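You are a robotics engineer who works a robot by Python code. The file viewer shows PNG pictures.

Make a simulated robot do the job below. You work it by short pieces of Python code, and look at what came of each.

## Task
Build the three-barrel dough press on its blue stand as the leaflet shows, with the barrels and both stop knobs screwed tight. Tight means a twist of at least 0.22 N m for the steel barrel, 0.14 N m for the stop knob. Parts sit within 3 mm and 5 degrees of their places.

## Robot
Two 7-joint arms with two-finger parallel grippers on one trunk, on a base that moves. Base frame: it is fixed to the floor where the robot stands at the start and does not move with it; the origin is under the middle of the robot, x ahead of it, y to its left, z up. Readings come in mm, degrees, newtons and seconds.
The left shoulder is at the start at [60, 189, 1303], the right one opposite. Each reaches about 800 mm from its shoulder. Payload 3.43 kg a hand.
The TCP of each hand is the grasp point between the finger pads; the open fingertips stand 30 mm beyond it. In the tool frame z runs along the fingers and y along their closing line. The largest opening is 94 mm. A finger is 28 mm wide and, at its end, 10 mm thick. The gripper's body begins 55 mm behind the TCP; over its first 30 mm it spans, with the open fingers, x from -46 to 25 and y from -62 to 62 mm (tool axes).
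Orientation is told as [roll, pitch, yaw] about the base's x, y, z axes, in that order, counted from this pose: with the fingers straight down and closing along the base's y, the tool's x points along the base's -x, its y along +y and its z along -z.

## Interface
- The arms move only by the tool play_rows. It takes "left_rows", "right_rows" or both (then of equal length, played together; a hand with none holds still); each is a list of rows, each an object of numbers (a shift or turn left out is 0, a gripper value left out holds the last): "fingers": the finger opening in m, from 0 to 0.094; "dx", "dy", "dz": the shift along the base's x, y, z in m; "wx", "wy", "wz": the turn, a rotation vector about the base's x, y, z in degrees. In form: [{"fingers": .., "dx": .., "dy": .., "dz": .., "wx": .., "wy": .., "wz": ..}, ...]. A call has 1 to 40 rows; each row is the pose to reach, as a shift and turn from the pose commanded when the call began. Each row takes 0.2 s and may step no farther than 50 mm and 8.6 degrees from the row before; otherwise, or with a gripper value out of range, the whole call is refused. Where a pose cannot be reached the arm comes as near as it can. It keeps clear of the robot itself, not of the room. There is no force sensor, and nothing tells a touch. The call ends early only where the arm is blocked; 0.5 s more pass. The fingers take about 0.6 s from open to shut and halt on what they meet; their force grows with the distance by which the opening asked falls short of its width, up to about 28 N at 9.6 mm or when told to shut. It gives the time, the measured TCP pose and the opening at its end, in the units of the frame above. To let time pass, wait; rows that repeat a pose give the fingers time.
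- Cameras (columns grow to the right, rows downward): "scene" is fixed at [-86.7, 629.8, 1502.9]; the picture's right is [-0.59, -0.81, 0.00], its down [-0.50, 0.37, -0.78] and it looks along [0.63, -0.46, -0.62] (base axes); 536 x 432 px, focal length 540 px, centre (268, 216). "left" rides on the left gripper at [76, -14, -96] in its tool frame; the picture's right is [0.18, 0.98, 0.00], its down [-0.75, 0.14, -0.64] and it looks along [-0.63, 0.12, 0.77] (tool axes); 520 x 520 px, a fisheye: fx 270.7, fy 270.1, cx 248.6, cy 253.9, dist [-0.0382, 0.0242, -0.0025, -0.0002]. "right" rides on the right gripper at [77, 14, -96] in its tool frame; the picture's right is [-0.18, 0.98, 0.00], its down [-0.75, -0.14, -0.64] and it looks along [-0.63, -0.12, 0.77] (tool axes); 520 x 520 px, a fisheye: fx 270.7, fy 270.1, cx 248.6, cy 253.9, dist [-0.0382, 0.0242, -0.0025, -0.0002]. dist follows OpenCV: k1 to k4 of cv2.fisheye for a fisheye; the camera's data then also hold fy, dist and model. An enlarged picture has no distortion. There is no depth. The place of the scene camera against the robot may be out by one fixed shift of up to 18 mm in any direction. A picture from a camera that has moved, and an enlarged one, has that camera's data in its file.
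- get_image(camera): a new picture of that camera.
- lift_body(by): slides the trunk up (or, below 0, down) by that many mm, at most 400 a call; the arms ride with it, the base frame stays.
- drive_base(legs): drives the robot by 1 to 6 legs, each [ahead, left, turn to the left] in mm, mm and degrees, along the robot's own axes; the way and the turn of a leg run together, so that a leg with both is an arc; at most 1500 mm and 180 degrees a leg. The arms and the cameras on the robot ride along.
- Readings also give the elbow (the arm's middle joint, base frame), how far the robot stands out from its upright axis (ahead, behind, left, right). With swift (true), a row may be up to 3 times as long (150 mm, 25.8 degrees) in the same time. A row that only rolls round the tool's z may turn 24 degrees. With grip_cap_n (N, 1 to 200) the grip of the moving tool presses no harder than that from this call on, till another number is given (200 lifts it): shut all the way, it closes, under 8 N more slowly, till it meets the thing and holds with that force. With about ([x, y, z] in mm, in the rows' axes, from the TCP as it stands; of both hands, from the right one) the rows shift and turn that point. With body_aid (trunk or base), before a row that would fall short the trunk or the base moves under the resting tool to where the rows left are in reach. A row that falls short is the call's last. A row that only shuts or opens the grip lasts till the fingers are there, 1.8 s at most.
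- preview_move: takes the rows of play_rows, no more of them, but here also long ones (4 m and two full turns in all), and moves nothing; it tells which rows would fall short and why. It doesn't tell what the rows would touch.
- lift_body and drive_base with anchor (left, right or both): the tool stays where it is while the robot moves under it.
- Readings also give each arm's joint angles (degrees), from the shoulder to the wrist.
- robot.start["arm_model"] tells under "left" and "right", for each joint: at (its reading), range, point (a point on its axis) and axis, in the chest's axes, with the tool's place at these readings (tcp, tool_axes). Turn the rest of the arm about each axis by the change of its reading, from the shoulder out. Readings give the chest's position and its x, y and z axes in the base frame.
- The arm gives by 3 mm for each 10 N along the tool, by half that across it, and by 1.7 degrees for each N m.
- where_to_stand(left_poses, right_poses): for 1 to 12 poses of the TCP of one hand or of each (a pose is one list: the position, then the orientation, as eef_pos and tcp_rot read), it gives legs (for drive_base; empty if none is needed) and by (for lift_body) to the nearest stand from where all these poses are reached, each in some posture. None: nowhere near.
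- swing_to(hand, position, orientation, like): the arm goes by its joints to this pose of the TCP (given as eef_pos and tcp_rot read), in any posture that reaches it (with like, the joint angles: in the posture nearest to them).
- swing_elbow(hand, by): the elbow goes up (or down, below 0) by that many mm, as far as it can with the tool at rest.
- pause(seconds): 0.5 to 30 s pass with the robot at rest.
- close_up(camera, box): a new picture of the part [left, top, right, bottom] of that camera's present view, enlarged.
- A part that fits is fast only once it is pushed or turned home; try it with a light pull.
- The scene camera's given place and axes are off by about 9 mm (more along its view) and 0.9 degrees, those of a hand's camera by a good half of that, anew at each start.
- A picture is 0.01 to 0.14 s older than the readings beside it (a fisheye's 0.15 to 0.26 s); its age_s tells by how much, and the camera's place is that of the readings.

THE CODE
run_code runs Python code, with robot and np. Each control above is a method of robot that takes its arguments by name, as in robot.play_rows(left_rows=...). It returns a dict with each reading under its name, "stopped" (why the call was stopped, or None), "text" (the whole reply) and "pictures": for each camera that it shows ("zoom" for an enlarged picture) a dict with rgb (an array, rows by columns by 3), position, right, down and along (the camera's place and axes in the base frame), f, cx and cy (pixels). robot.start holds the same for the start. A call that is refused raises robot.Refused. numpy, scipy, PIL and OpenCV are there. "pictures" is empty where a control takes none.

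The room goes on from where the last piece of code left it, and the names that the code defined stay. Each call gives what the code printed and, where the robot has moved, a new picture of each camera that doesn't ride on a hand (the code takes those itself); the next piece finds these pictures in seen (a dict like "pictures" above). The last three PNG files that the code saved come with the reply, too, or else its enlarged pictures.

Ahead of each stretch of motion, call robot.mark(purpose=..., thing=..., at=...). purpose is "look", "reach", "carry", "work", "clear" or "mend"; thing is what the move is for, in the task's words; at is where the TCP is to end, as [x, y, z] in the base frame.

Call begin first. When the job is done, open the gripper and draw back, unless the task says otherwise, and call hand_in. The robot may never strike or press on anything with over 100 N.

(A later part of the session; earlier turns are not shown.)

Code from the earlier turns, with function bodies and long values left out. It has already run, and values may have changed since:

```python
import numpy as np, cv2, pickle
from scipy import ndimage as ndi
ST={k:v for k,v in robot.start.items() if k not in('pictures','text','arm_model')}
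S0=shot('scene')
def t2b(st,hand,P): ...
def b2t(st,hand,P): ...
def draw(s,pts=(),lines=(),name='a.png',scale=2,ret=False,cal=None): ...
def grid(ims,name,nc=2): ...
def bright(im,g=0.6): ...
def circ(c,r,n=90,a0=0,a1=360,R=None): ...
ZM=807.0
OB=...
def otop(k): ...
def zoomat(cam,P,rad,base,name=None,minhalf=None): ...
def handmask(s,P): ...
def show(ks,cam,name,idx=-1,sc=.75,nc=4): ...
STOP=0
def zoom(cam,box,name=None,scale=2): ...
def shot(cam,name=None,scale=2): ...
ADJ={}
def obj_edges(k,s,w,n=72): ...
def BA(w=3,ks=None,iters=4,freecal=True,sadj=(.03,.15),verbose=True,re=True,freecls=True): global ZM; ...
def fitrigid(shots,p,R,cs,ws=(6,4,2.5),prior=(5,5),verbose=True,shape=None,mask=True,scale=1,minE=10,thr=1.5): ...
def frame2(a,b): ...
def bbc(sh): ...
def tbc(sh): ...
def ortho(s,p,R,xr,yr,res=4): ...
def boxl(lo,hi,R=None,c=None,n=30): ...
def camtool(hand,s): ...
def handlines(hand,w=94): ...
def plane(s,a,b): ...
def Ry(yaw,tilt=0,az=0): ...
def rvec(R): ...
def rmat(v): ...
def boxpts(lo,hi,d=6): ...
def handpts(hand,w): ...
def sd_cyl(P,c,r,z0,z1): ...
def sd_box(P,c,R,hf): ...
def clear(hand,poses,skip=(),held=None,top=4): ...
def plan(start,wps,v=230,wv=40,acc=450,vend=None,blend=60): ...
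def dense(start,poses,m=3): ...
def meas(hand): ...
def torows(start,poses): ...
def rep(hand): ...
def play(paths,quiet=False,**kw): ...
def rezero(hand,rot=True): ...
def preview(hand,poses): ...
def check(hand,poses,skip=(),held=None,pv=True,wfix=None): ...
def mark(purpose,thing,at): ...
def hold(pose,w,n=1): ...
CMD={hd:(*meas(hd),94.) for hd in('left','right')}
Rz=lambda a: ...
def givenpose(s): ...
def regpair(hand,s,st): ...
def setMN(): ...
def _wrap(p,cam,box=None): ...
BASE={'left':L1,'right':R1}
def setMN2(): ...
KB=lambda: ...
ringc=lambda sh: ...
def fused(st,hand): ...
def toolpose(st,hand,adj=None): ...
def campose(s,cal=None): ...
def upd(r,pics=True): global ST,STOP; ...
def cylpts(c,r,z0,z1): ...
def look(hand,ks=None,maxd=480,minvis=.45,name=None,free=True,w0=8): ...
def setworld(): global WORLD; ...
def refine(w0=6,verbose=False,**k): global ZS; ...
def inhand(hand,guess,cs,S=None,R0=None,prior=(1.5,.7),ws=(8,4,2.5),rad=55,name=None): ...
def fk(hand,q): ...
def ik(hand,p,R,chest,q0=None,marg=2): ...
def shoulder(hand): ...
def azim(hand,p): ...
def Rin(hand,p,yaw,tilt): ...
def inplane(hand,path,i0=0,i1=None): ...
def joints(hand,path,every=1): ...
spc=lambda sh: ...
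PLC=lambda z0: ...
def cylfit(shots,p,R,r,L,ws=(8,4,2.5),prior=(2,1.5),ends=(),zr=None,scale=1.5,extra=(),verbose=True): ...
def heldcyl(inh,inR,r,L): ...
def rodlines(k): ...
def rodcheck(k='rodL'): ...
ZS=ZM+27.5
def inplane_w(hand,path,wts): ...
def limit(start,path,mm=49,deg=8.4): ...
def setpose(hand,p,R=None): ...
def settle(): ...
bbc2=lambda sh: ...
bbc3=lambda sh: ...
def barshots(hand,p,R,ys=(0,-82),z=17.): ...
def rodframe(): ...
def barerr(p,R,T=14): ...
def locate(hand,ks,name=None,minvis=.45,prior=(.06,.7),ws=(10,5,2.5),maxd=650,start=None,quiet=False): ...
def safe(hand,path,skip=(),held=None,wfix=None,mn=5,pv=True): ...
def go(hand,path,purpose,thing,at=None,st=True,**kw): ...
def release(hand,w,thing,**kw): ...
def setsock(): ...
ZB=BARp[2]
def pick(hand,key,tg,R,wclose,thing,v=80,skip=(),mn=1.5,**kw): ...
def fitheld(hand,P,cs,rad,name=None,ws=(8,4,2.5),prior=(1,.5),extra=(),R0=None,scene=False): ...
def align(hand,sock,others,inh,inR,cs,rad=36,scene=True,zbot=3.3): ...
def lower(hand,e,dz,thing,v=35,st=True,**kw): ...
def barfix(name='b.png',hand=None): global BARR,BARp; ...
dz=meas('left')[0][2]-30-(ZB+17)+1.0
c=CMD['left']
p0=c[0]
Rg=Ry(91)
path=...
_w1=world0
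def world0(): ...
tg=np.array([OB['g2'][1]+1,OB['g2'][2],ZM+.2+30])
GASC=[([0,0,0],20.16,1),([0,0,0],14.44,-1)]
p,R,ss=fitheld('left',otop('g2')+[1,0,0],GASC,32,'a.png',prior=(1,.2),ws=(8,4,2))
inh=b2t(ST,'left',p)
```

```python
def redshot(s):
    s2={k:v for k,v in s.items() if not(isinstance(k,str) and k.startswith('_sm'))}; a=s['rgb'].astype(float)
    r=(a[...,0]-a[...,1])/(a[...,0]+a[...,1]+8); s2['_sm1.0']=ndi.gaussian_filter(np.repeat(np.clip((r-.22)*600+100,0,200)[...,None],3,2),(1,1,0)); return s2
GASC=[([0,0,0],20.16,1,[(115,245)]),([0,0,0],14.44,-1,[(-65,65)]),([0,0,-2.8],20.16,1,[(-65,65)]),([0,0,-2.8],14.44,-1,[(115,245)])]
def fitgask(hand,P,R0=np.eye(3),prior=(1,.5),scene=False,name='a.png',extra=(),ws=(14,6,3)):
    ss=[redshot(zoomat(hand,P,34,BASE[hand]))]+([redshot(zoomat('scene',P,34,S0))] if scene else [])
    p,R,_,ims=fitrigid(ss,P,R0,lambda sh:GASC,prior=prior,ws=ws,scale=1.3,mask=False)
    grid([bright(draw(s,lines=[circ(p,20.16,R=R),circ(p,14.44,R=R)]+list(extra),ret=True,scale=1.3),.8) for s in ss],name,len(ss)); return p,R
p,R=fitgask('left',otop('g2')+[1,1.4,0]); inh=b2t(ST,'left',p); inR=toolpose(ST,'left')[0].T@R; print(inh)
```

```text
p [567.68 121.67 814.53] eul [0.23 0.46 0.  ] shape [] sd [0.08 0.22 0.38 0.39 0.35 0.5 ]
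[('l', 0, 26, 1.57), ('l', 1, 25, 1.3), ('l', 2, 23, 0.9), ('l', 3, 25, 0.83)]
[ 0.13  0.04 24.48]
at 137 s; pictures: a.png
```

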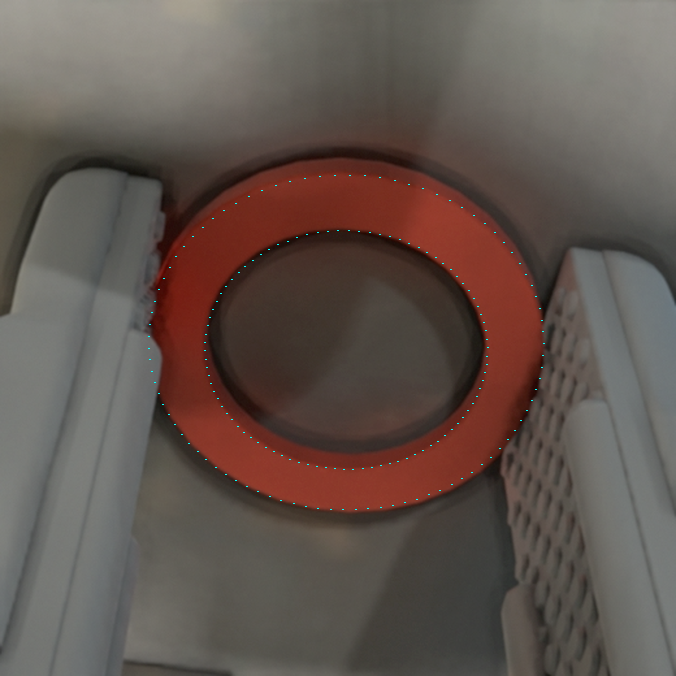

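```python
def fitgask(hand,P,R0=np.eye(3),prior=(1,.5),scene=False,name='a.png',extra=(),ws=(14,6,3),zt=None):
    ss=[redshot(zoomat(hand,P,34,BASE[hand]))]+([redshot(zoomat('scene',P,34,S0))] if scene else [])
    cs=lambda sh:[(c[0],c[1]+sh[0]*c[2],c[2],c[3]) for c in GASC]
    p,R,_,ims=fitrigid(ss,P,R0,cs,prior=prior,ws=ws,scale=1.3,mask=False,shape=[.2])
    if zt is not None:
        c=b2t(ST,hand,campose(ss[0])[1]); q=b2t(ST,hand,p); print('free',q); p=t2b(ST,hand,c+(q-c)*(zt-c[2])/(q[2]-c[2]))
    grid([bright(draw(s,lines=[circ(p,20.16,R=R),circ(p,14.44,R=R)]+list(extra),ret=True,scale=1.3),.8) for s in ss],name,len(ss)); return p,R
p,R=fitgask('left',otop('g2')+[1,1.4,0],zt=27.2,name='c.png'); inh=b2t(ST,'left',p); inR=toolpose(ST,'left')[0].T; print(inh)
held=heldcyl(inh,inR,20.3,2.8)
Rg=Ry(91); tg=np.array([*OB['sM'][1:3],ZB+17+9+2.8])-Rg@inh; p0=CMD['left'][0]
path=plan(CMD['left'],[dict(p=p0+[3,0,25],b=10,v=90),dict(p=p0+[4,-8,140],b=40),dict(p=tg+[0,0,30],b=18,v=170,R=Rg),dict(p=tg,v=90)],acc=350)
safe('left',path,held=held,wfix=40,skip=('mat',),mn=4)
go('left',path,'carry','red gasket',tg)
locate('left',['sR','sM','b2'],'b.png')
p,R=fitgask('left',t2b(ST,'left',inh),scene=True,extra=[circ(otop('sM'),25.9)]); print(b2t(ST,'left',p)); e=p-[0,0,2.8]-otop('sM'); print(e,meas('left')[0][2]-30-ZB-17)
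```

```text
p [567.28 122.61 813.31] eul [0.4  0.94 0.  ] shape [0.32] sd [0.13 0.28 0.43 0.39 0.44 0.5 ]
[('l', 0, 26, 0.42), ('l', 1, 26, 2.6), ('l', 2, 25, 4.97), ('l', 3, 26, 0.36)]
free [-0.82  0.43 25.7 ]
[-1.79  0.6  27.2 ]
12 rows [(8.9, ('sM', 'fing'), 12), (8.9, ('sM', 'held'), 12), (9.3, ('stand', 'fing'), 0), (17.3, ('bar', 'body'), 0)]
left t 140.1 w 39.6 err [ 1.49  0.46 -0.14] [-0.02  0.18 -0.04] j [-26.0, 15.7, 71.0, 79.8, 0.4, 13.5, 116.4]
left adj [-0.02 -0.01 -0.06  0.22  0.28  0.44] vs aim [1.71 0.74 0.3 ] [-0.04  0.17 -0.1 ] [('sR', 72, 0.19), ('sM', 20, 0.4), ('b2', 72, 0.22), ('b2', 72, 0.22)]
p [473.44  56.44 932.79] eul [0.68 1.88 0.01] shape [0.11] sd [0.06 0.06 0.09 0.22 0.34 0.5 ]
[('l', 0, 26, 2.26), ('l', 1, 26, 0.75), ('l', 2, 26, 0.5), ('l', 3, 26, 0.81), ('s', 0, 15, 0.48), ('s', 1, 18, 1.22), ('s', 2, 17, 1.02), ('s', 3, 16, 0.26)]
[ 0.29 -0.13 24.46]
[ 2.4  -1.35 12.02] 9.302592664702843
at 140 s; pictures: scene, c.png, b.png, a.png
```

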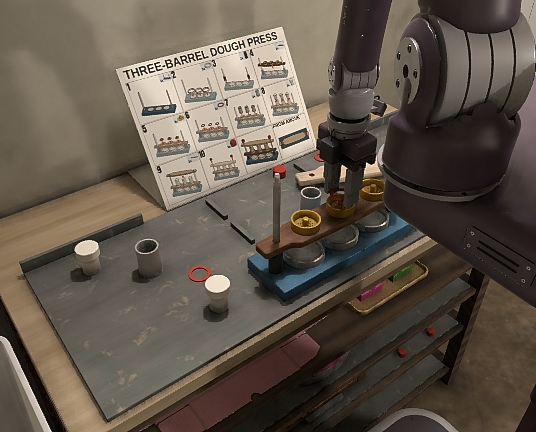

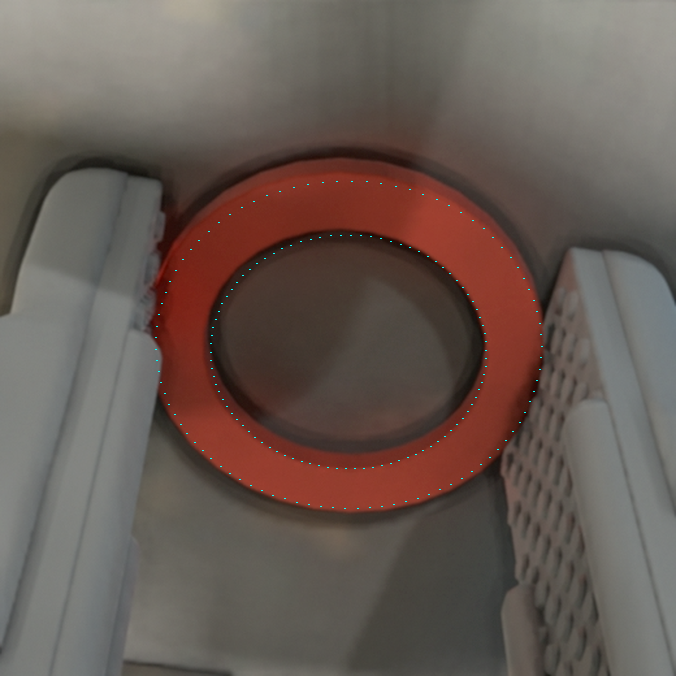

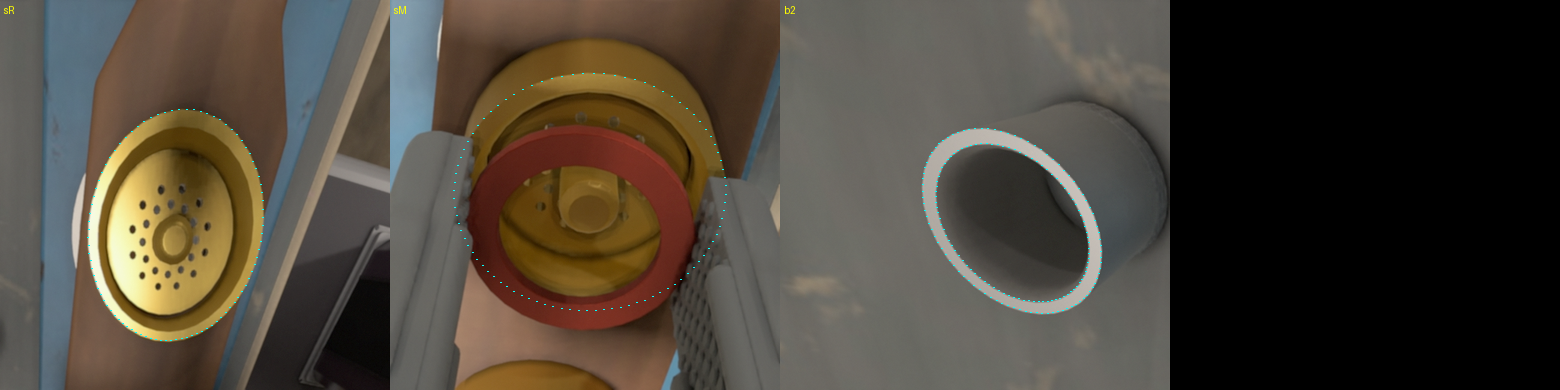

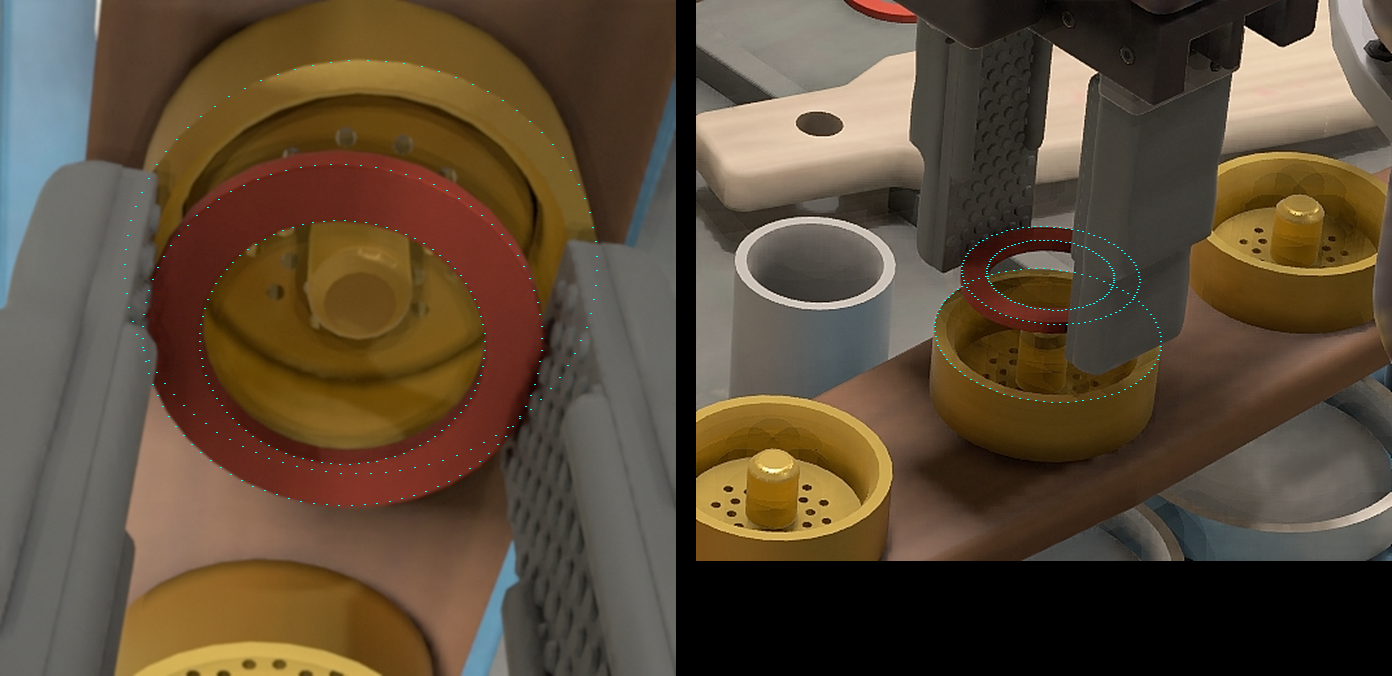

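```python
lower('left',[2.3,-1.25],8.7,'red gasket')
locate('left',['sR','sM','b2'])
inh=np.array([.29,-.13,24.46])
p,R=fitgask('left',t2b(ST,'left',inh),scene=True,extra=[circ(otop('sM'),25.9)],ws=(6,3,3),name='b.png'); e=p-[0,0,2.8]-otop('sM'); print(e,meas('left')[0][2]-30-ZB-17)
assert np.hypot(e[0],e[1])<1.3
release('left',46,'red gasket'); settle()
zs=zoomat('scene',otop('sM'),36,S0); zh=zoomat('left',otop('sM'),36,BASE['left'])
grid([bright(draw(s,ret=True,scale=1.3),.8) for s in(zh,zs)],'a.png')
```

```text
left t 141.5 w 39.6 err [ 1.36 -1.03  0.12] [-0.08  0.14 -0.1 ] j [-26.3, 17.3, 71.5, 78.8, 0.1, 12.3, 117.0]
left adj [ 0.04 -0.01  0.05  0.19  0.57 -0.14] vs aim [ 1.55 -0.46 -0.02] [-0.04  0.14 -0.05] [('sR', 72, 0.2), ('sM', 30, 0.18), ('b2', 72, 0.15), ('b2', 72, 0.15)]
p [470.86  56.51 923.83] eul [0.8  1.71 0.01] shape [0.2] sd [0.06 0.06 0.09 0.23 0.31 0.5 ]
[('l', 0, 26, 0.63), ('l', 1, 26, 1.75), ('l', 2, 26, 0.58), ('l', 3, 26, 0.47), ('s', 0, 16, 1.1), ('s', 1, 18, 1.31), ('s', 2, 17, 0.8), ('s', 3, 16, 0.33)]
[-0.19 -1.27  3.06] 0.27618255936329206
at 143 s; pictures: scene, b.png, a.png
```

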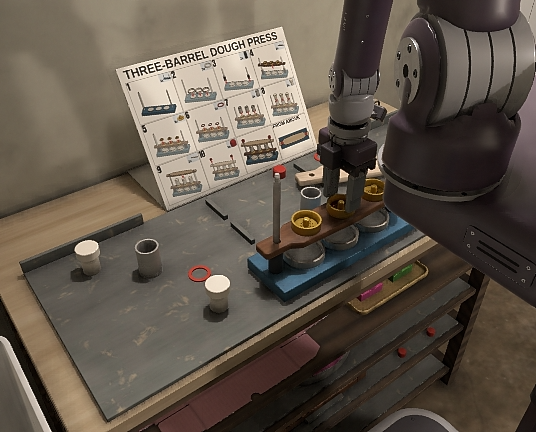

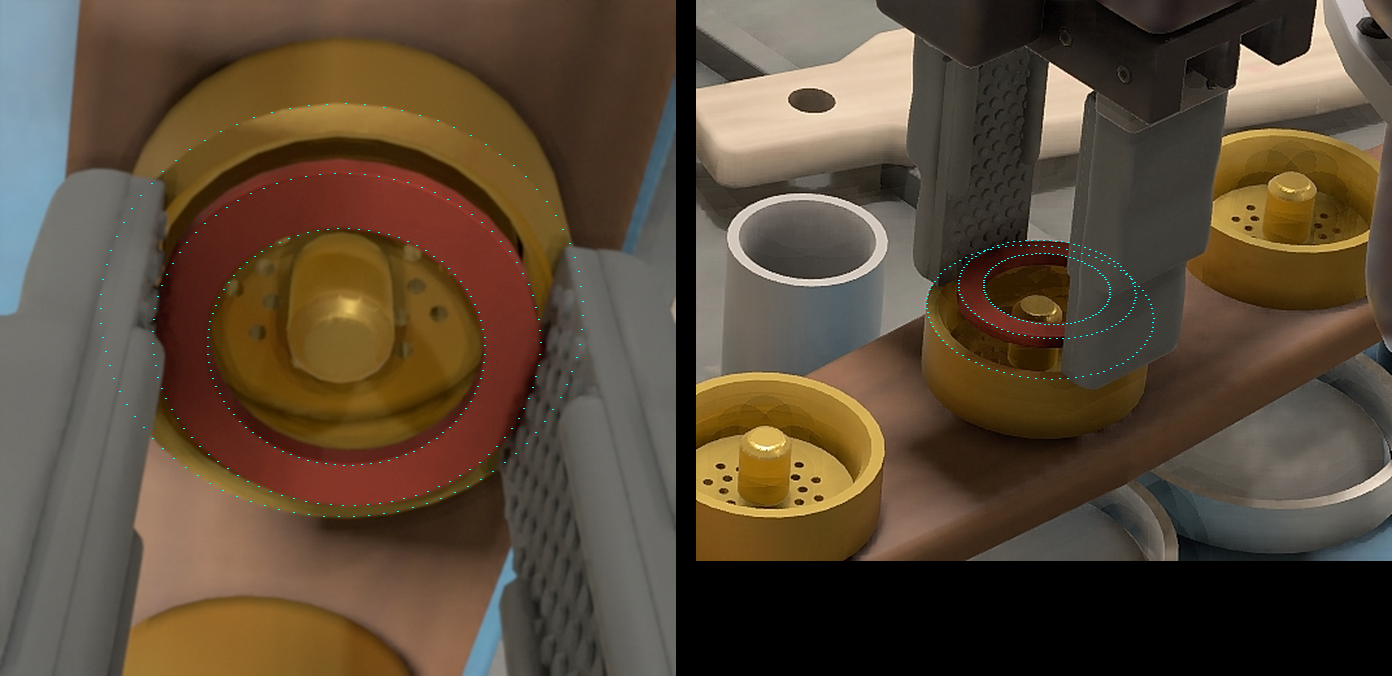

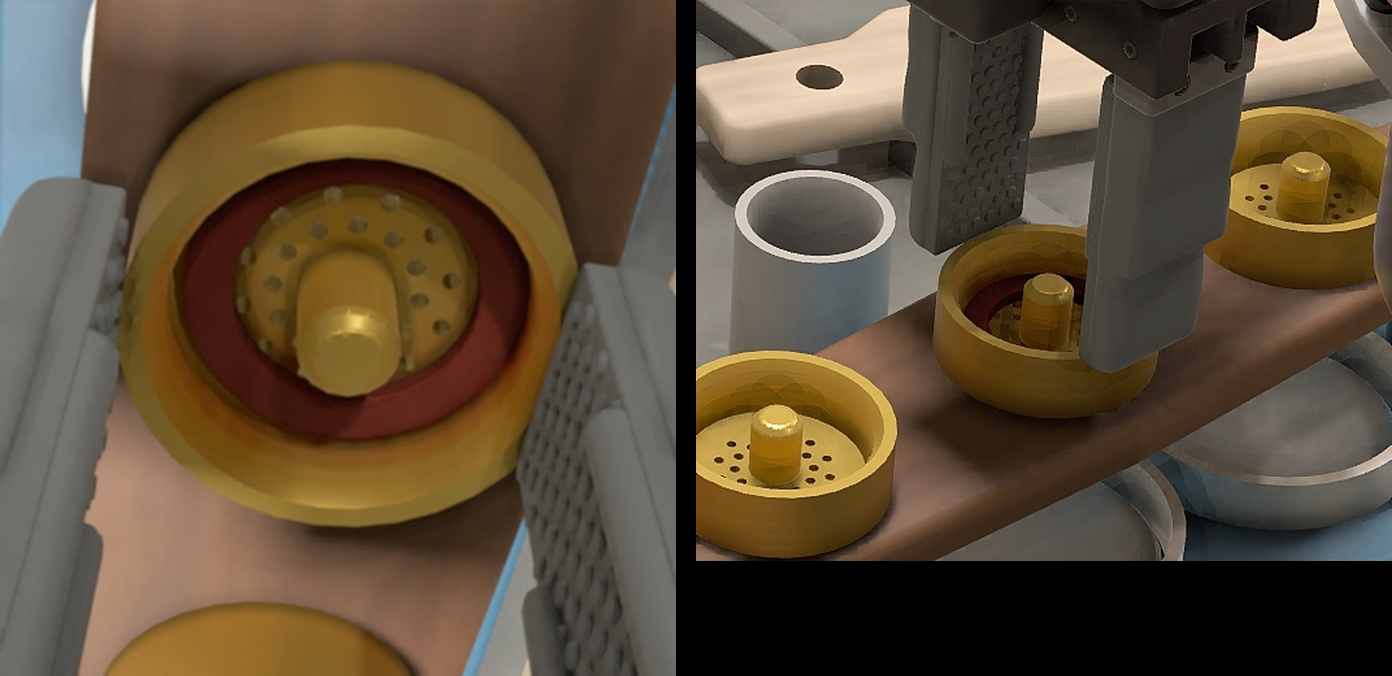

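```python
rezero('left',rot=False); c=CMD['left']; p0=c[0]
tg=np.array([*OB['g1'][1:3],ZM+.3+30]); Rg=Ry(91)
path=plan(c,[dict(p=p0+[0,0,32],b=16,v=150),dict(p=[570,100,975],b=55,w=52),dict(p=[572,260,950],b=60),dict(p=tg+[0,0,70],b=25,R=Rg),dict(p=tg+[0,0,26],v=120)])
safe('left',path,skip=('sM',),mn=6)
go('left',path,'reach','red gasket',tg)
locate('left',['g1','b1'],'b.png')
pick('left','g1',tg,Rg,28,'red gasket',v=60,skip=('mat',))
def fitgask0(hand,P,name='a.png',scene=False,extra=(),prior=(2,1)):
    ss=[redshot(zoomat(hand,P,34,BASE[hand]))]+([redshot(zoomat('scene',P,34,S0))] if scene else [])
    p,R,_,ims=fitrigid(ss,P,np.eye(3),lambda sh:GASC,prior=prior,ws=(16,10,6,3),scale=1.3,mask=False)
    grid([bright(draw(s,lines=[circ(p,20.16,R=R),circ(p,14.44,R=R)]+list(extra),ret=True,scale=1.3),.8) for s in ss],name,len(ss)); return p,R
p,R=fitgask0('left',otop('g1')+[0,0,1.5],scene=True); inh=b2t(ST,'left',p); inR=toolpose(ST,'left')[0].T@R; print(inh)
```

```text
12 rows [(18.6, ('bar', 'fing'), 0), (24.0, ('g1', 'fing'), 12), (24.3, ('pl1', 'fing'), 12), (26.3, ('mat', 'fing'), 12)]
left t 146.1 w 51.4 err [-3.55  1.02  1.4 ] [-0.03  0.2  -0.06] j [18.4, 47.2, 58.9, 56.3, -0.2, 17.7, 72.6]
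left adj [ 0.   -0.01  0.    0.76  0.2   0.11] vs aim [-2.79  1.22  1.51] [-0.03  0.19 -0.06] [('g1', 72, 0.17), ('g1', 72, 0.19)]
4 rows [(5.8, ('g1', 'fing'), 4), (21.8, ('pl1', 'fing'), 0), (33.6, ('b1', 'fing'), 1), (34.0, ('pl1', 'body'), 4)]
left t 148.4 w 39.2 err [ 2.06 -0.87 -0.66] [-0.15  0.31 -0.12] j [18.1, 53.0, 60.4, 48.0, -0.1, 18.8, 72.8]
p [560.61 306.5  814.97] eul [0.07 1.52 0.  ] shape [] sd [0.06 0.09 0.14 0.33 0.37 1.  ]
[('l', 0, 26, 1.48), ('l', 1, 26, 0.5), ('l', 2, 26, 1.53), ('l', 3, 26, 1.23), ('s', 0, 10, 1.1), ('s', 1, 11, 0.81), ('s', 2, 11, 1.38), ('s', 3, 10, 1.1)]
[ 0.31 -0.28 24.73]
at 148 s; pictures: scene, b.png, a.png
```

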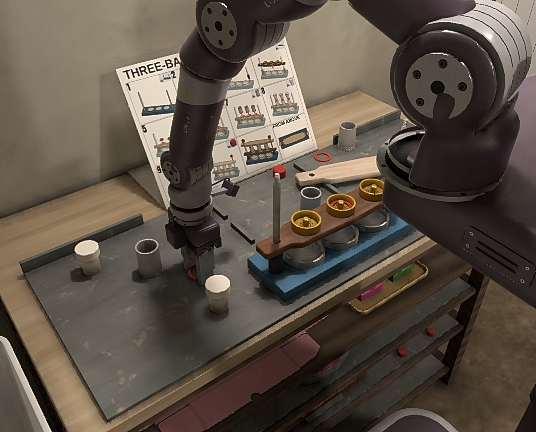

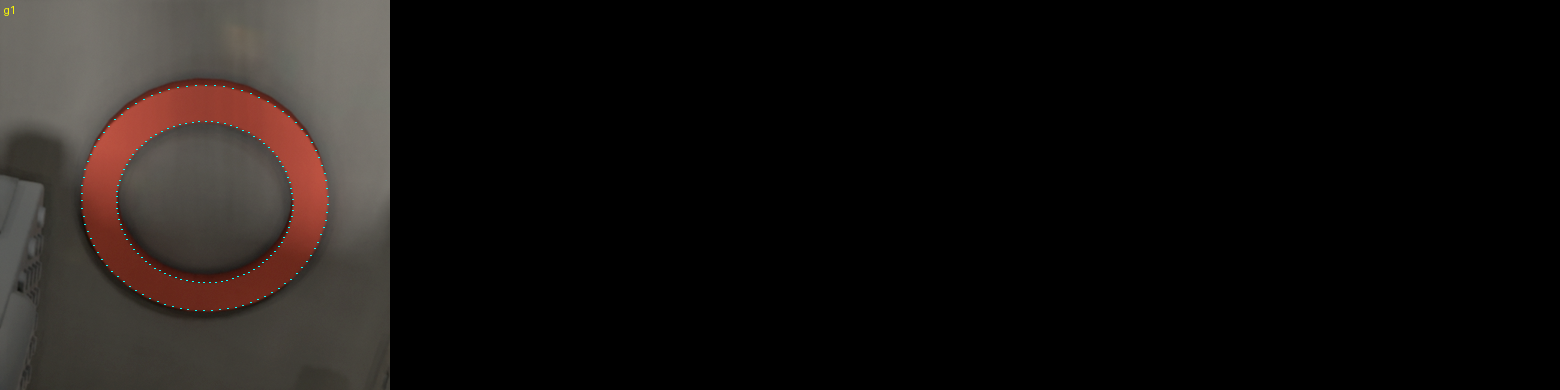

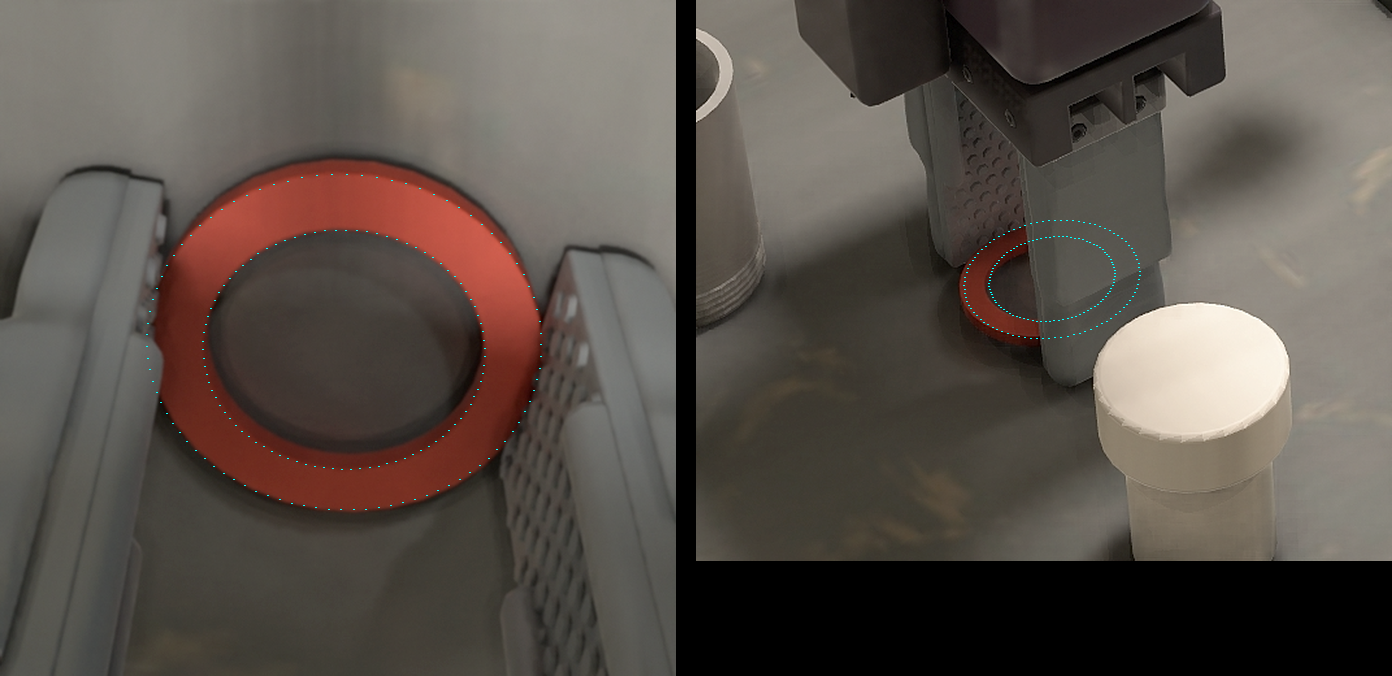

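```python
held=heldcyl(inh,inR,20.3,2.8)
tg=np.array([*OB['sL'][1:3],ZB+17+8+5.3])-Rg@inh+[-1.5,0,0]; p0=CMD['left'][0]
path=plan(CMD['left'],[dict(p=p0+[0,0,70],b=40),dict(p=[575,240,985],b=50),dict(p=[560,tg[1]-10,990],b=40),dict(p=tg+[0,-8,28],b=16,v=170),dict(p=tg,v=90)])
safe('left',path,held=held,wfix=40,skip=('mat',),mn=4)
go('left',path,'carry','red gasket',tg)
locate('left',['sM','sL','b2'],'b.png')
p,R=fitgask0('left',t2b(ST,'left',inh),scene=True,extra=[circ(otop('sL'),25.9)]); print(b2t(ST,'left',p)); e=p-[0,0,2.8]-otop('sL'); tipz=meas('left')[0][2]-30-ZB-17; print(e,tipz)
```

```text
13 rows [(8.0, ('sL', 'fing'), 13), (10.0, ('sL', 'held'), 13), (12.6, ('rodL', 'body'), 13), (25.0, ('bar', 'fing'), 13)]
left t 151.8 w 39.2 err [ 0.95  0.03 -2.31] [ 0.03 -0.01 -0.03] j [-10.6, 11.4, 74.9, 84.5, -0.3, 9.2, 101.8]
left adj [-0.01  0.   -0.03  0.66 -0.6   1.26] vs aim [ 1.6  -0.58 -1.04] [ 0.02 -0.01 -0.06] [('sM', 72, 0.16), ('sL', 25, 0.96)]
p [469.4  139.73 929.22] eul [1.01 2.41 0.02] shape [] sd [0.05 0.06 0.08 0.24 0.31 1.  ]
[('l', 0, 26, 1.44), ('l', 1, 26, 0.32), ('l', 2, 26, 1.94), ('l', 3, 26, 0.21), ('s', 0, 15, 0.52), ('s', 1, 17, 1.72), ('s', 2, 16, 0.44), ('s', 3, 15, 0.76)]
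[-0.22 -0.12 25.71]
[-0.06 -0.04  8.46] 6.98361233990272
at 152 s; pictures: scene, b.png, a.png
```

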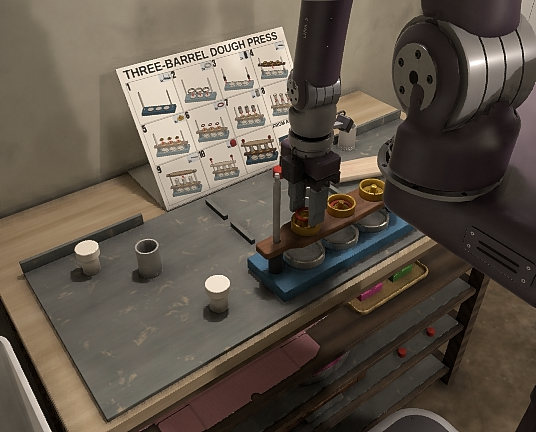

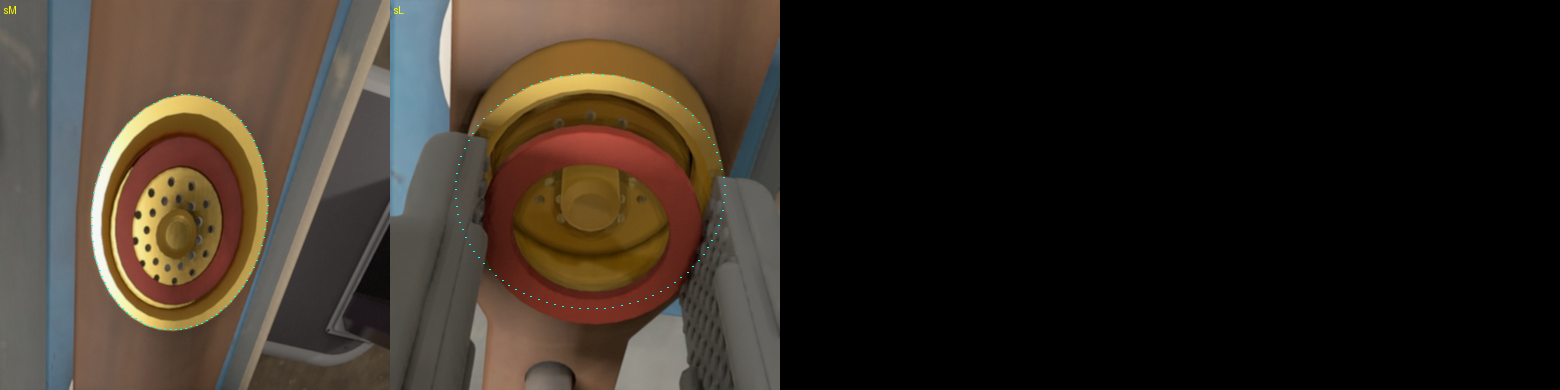

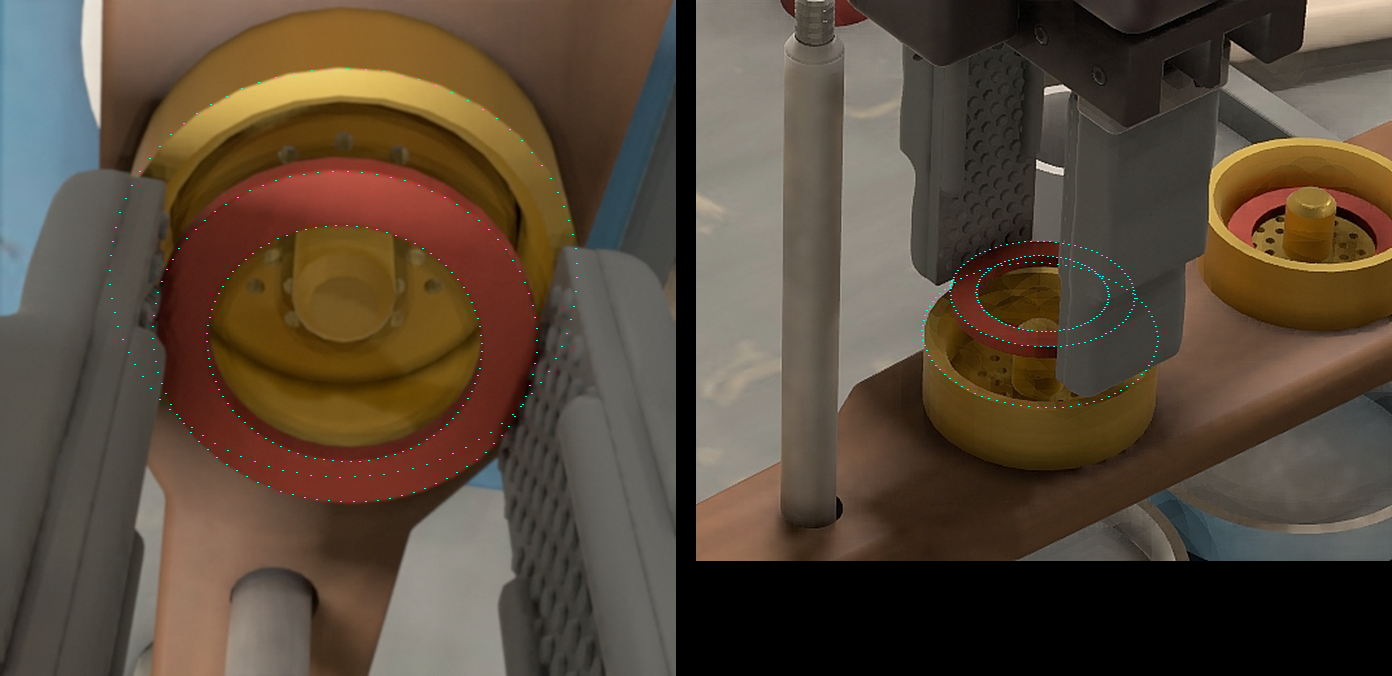

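```python
lower('left',[0,0],5.9,'red gasket',st=False)
release('left',46,'red gasket'); settle()
zs=zoomat('scene',otop('sL'),36,S0); zh=zoomat('left',otop('sL'),36,BASE['left'])
grid([bright(draw(s,ret=True,scale=1.3),.8) for s in(zh,zs)],'a.png')
```

```text
left t 152.6 w 39.2 err [ 0.47 -0.28 -1.66] [ 0.03 -0.03 -0.03] j [-10.7, 12.7, 75.2, 83.5, -0.3, 8.6, 101.9]
at 154 s; pictures: scene, a.png
```

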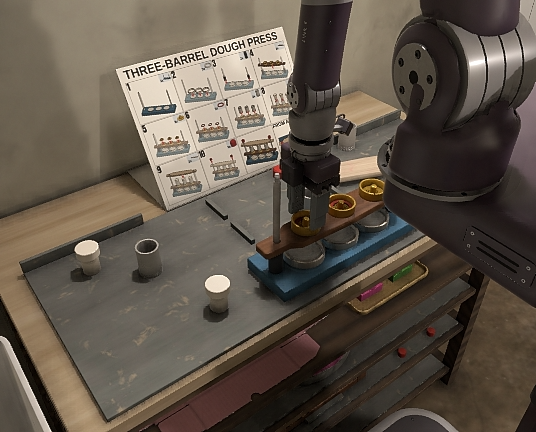

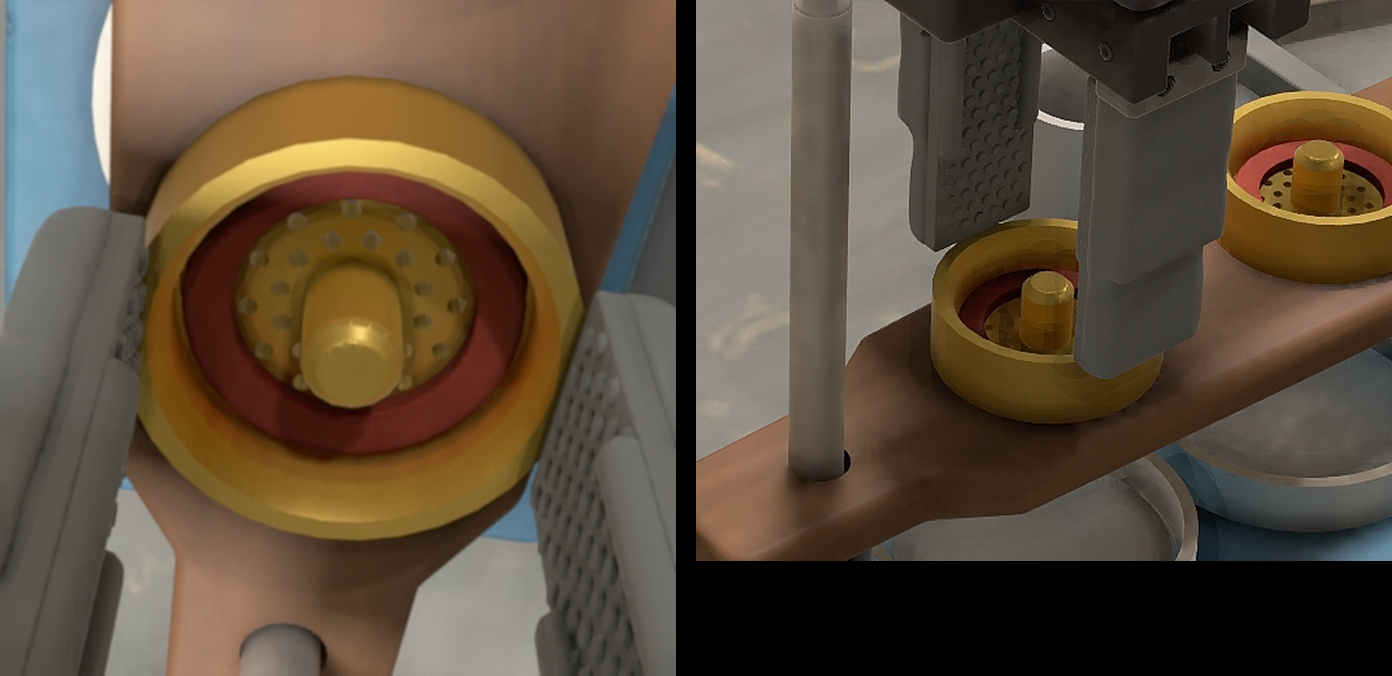

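```python
rezero('left',rot=False); c=CMD['left']; p0=c[0]
HB=59.6; GD=12
tgb1=np.array([*OB['b1'][1:3],ZM+HB-GD+30]); Rb1=Ry(130)
path=plan(c,[dict(p=p0+[0,-3,32],b=16,v=150),dict(p=[575,132,985],b=45,w=52),dict(p=[605,280,990],b=60,R=Ry(115)),dict(p=tgb1+[0,0,95],R=Rb1,w=54)])
safe('left',path,skip=('sL',),mn=6)
go('left',path,'reach','steel barrel',tgb1,st=False)
for hd in('left','right'):
    p,R,w=CMD[hd]; print(hd,clear(hd,[(p-[0,0,x],R,w) for x in range(0,65,15)]))
tgg3=np.array([*OB['g3'][1:3],ZM+.3+30])
mark('reach','red gasket',tgg3); r=robot.lift_body(by=-60); upd(r); settle(); print(r['text'])
for hd in('left','right'): CMD[hd]=(CMD[hd][0]-[0,0,60],*CMD[hd][1:]); print(meas(hd)[0]-CMD[hd][0])
for yaw in(0,20,45,70,90): print(yaw,clear('right',[(tgg3+[0,0,z],Ry(yaw),50) for z in(0,30,60)],skip=('mat','g3')),ik('right',tgg3,Ry(yaw),np.array(ST['chest position']),[0,80,10,40,0,50,0]))
```

```text
11 rows [(12.7, ('rodL', 'body'), 0), (20.6, ('bar', 'fing'), 0), (45.9, ('sM', 'fing'), 0), (47.8, ('rodL', 'fing'), 2)]
left t 157.0 w 54.3 err [ 1.38 -0.23  3.08] [-0.35 -0.03 -0.1 ] j [24.0, 40.0, 47.6, 54.7, 0.5, 37.7, 105.4]
left [(23.5, ('b1', 'fing'), 4), (54.9, ('pl2', 'fing'), 4), (107.6, ('b1', 'body'), 4), (492.2, ('other', 'cam'), 0)]
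right [(114.3, ('rodR', 'body'), 4), (486.8, ('other', 'body'), 4), (508.4, ('other', 'fing'), 3), (586.4, ('other', 'cam'), 4)]
t: 158.3
left_eef_pos: [620.9, 373.5, 925.7]
left_tcp_rot: [0.2, 0.4, 129.9]
left_width: 54.3
left_joint angles: [23.9, 39.2, 51.4, 50.5, 0.5, 38.9, 105.5]
left_elbow: [440.4, 294.6, 1321.0]
right_eef_pos: [489.8, -203.5, 1071.3]
right_tcp_rot: [0.0, 0.0, 89.8]
right_width: 60.0
right_joint angles: [3.2, -7.9, 50.2, 105.0, 0.0, 32.6, -92.8]
right_elbow: [313.0, -196.5, 1484.3]
trunk travel left (down, up): [-806.0, 184.0]
robot x, y, heading: [143.3, 1.1, 0.0]
stands out: [564.0, 247.0, 423.0, 308.0]
chest position: [144.2, 0.7, 1234.1]
chest axes: [[1.0, 0.0014, -0.0012], [-0.0014, 1.0, -0.0005], [0.0012, 0.0005, 1.0]]
[ 2.12 -0.81  3.42]
[0.51 1.65 1.57]
0 [(17.3, ('b3', 'fing'), 1), (19.0, ('leaflet', 'fing'), 0), (23.1, ('fenceR', 'fing'), 0), (26.4, ('b3', 'body'), 0)] (array([-6., 85., 10., 38., -0., 48.,  6.]), 0.0)
20 [(14.8, ('b3', 'fing'), 1), (25.4, ('fenceR', 'fing'), 0), (25.6, ('b3', 'body'), 0), (28.5, ('leaflet', 'fing'), 0)] (array([ -6.,  85.,  10.,  38.,  -0.,  48., -14.]), 0.0)
45 [(21.6, ('b3', 'fing'), 1), (22.6, ('tbar', 'fing'), 0), (22.9, ('fenceR', 'fing'), 0), (27.5, ('b3', 'body'), 0)] (array([ -6.,  85.,  10.,  38.,  -0.,  48., -39.]), 0.0)
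70 [(18.8, ('leaflet', 'fing'), 0), (23.5, ('tbar', 'fing'), 0), (31.2, ('leaflet', 'body'), 0), (32.7, ('fenceR', 'fing'), 0)] (array([ -6.,  85.,  10.,  38.,  -0.,  48., -64.]), 0.0)
90 [(8.7, ('leaflet', 'fing'), 0), (22.1, ('tbar', 'fing'), 0), (28.7, ('leaflet', 'body'), 0), (43.4, ('b3', 'body'), 0)] (array([ -6.,  85.,  10.,  38.,  -0.,  48., -84.]), 0.0)
at 159 s; pictures: scene
```

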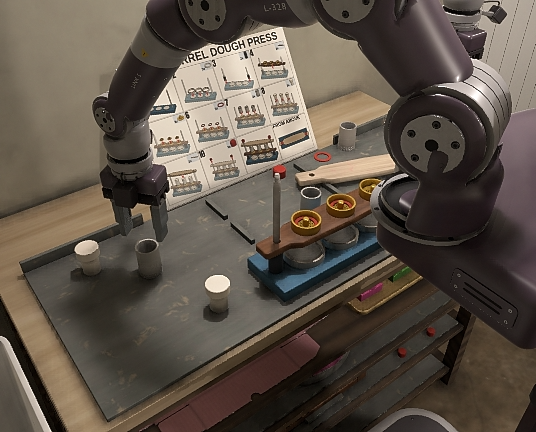

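```python
rezero('right',rot=False); Rg=Ry(45); tg=tgg3
path=plan(CMD['right'],[dict(p=[690,-145,960],b=70,R=Ry(52),w=52),dict(p=tg+[0,0,65],b=25,R=Rg),dict(p=tg+[0,0,26],v=120)])
safe('right',path,mn=6)
go('right',path,'reach','red gasket',tg)
locate('right',['g3','b3'],'b.png')
pick('right','g3',tg,Rg,28,'red gasket',v=60,skip=('mat',))
p,R=fitgask0('right',otop('g3')+[0,0,1.5],scene=False,prior=(2,.5)); inh=b2t(ST,'right',p); inR=toolpose(ST,'right')[0].T@R; print(inh)
```

```text
11 rows [(21.2, ('b3', 'fing'), 11), (24.0, ('g3', 'fing'), 11), (26.3, ('mat', 'fing'), 11), (27.4, ('tbar', 'fing'), 11)]
right t 162.0 w 51.9 err [ 0.63  0.02 -1.08] [ 0.09  0.39 -0.13] j [-5.6, 75.3, 21.4, 34.0, 0.2, 49.5, -39.4]
right adj [ 0.01  0.05  0.04 -0.8   0.03 -0.08] vs aim [-0.17  0.05 -1.17] [ 0.1   0.44 -0.09] [('g3', 72, 0.39), ('g3', 72, 0.21), ('b3', 53, 0.25), ('b3', 72, 0.26)]
4 rows [(5.8, ('g3', 'fing'), 4), (21.1, ('b3', 'fing'), 0), (21.7, ('tbar', 'fing'), 4), (22.0, ('fenceR', 'fing'), 4)]
right t 164.6 w 38.7 err [0.92 0.06 0.14] [-0.27 -0.42 -0.14] j [-5.8, 80.1, 19.9, 31.3, -0.3, 48.2, -38.8]
p [ 735.2  -135.92  813.2 ] eul [-0.14  0.02 -0.  ] shape [] sd [0.18 0.11 0.37 0.38 0.39 0.5 ]
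[('r', 0, 26, 1.63), ('r', 1, 25, 2.43), ('r', 2, 26, 0.44), ('r', 3, 26, 0.61)]
[ 2.41  0.13 26.5 ]
at 165 s; pictures: scene, b.png, a.png
```

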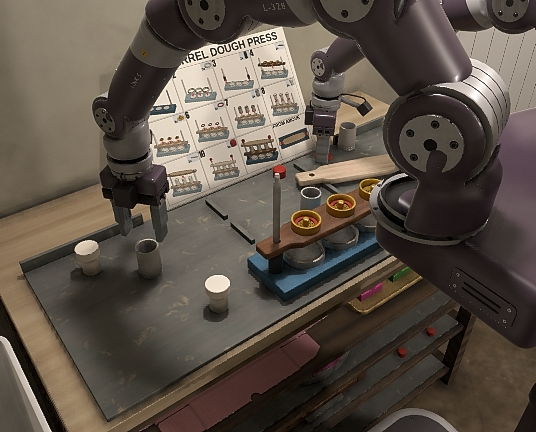

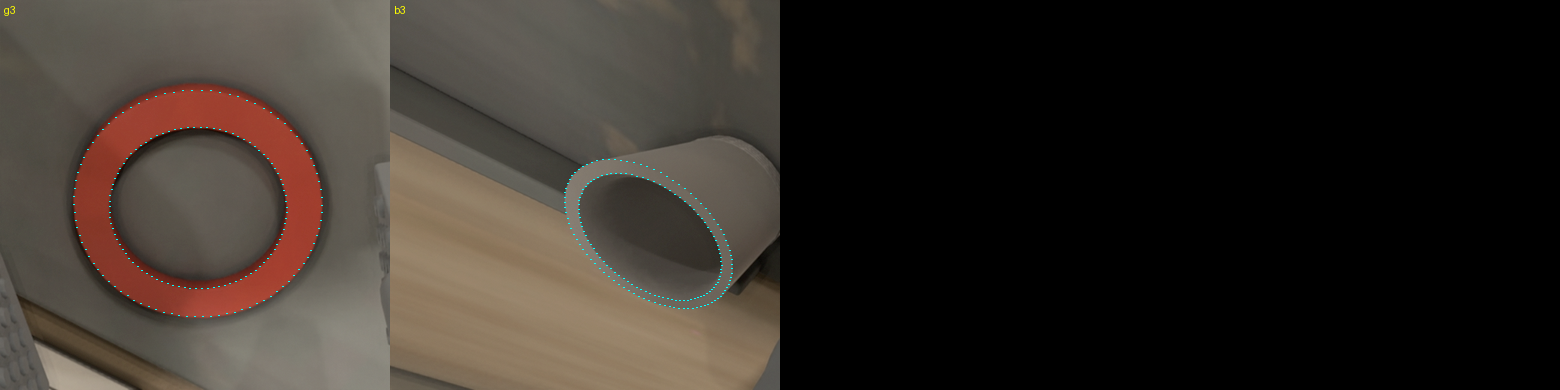

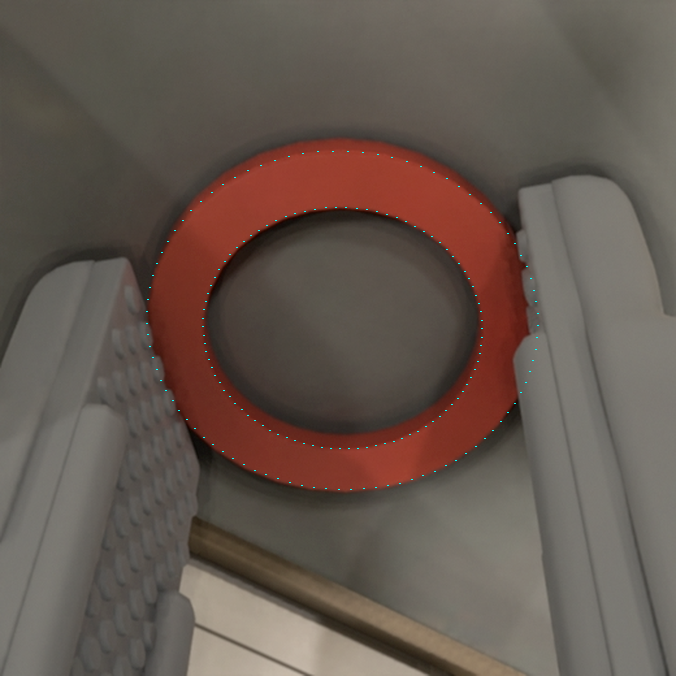

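```python
inh[1]=0; held=heldcyl(inh,inR,20.3,2.8)
tg=np.array([*OB['sR'][1:3],ZB+17+9+3.5])-Rg@inh+[-.5,0,0]; p0=CMD['right'][0]
path=plan(CMD['right'],[dict(p=p0+[-3,0,80],b=45),dict(p=[580,-10,1005],b=60),dict(p=tg+[0,16,40],b=18,v=170),dict(p=tg+[0,0,14],b=9,v=110),dict(p=tg,v=80)])
safe('right',path,held=held,wfix=40,skip=('mat',),mn=4)
print([c for c in clear('right',dense(CMD['right'],path),held=held,top=20) if c[1][0] in('rodR','other')])
go('right',path,'carry','red gasket',tg)
locate('right',['sM','sR','b2','sL'],'b.png',minvis=.35)
p,R=fitgask0('right',t2b(ST,'right',inh),scene=True,extra=[circ(otop('sR'),25.9)]); print(b2t(ST,'right',p)); e=p-[0,0,2.8]-otop('sR'); tipz=meas('right')[0][2]-30-ZB-17; print(e,tipz)
```

```text
14 rows [(8.9, ('sR', 'fing'), 14), (9.5, ('sR', 'held'), 14), (15.0, ('rodR', 'body'), 14), (23.2, ('leaflet', 'held'), 0)]
[(15.0, ('rodR', 'body'), 41), (28.7, ('rodR', 'fing'), 41), (36.9, ('rodR', 'held'), 39)]
right t 168.3 w 38.7 err [-0.1  -0.87  0.32] [-0.26 -0.38 -0.14] j [-31.6, 13.5, 56.3, 92.4, -1.3, 17.5, -11.9]
right adj [0.05 0.05 0.05 0.24 0.28 0.26] vs aim [ 0.14 -0.59  0.57] [-0.21 -0.33 -0.09] [('sM', 35, 1.48), ('sR', 28, 0.98), ('b2', 72, 0.23), ('b2', 72, 0.12)]
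p [472.74 -24.71 930.25] eul [-0.44 -0.46  0.  ] shape [] sd [0.12 0.08 0.24 0.41 0.32 1.  ]
[('r', 0, 26, 0.3), ('r', 1, 26, 0.57), ('r', 2, 26, 1.25), ('r', 3, 26, 0.18), ('s', 2, 14, 1.46)]
[ 2.06 -0.09 27.26]
[ 0.11 -0.51  9.49] 9.569655385983424
at 168 s; pictures: scene, b.png, a.png
```

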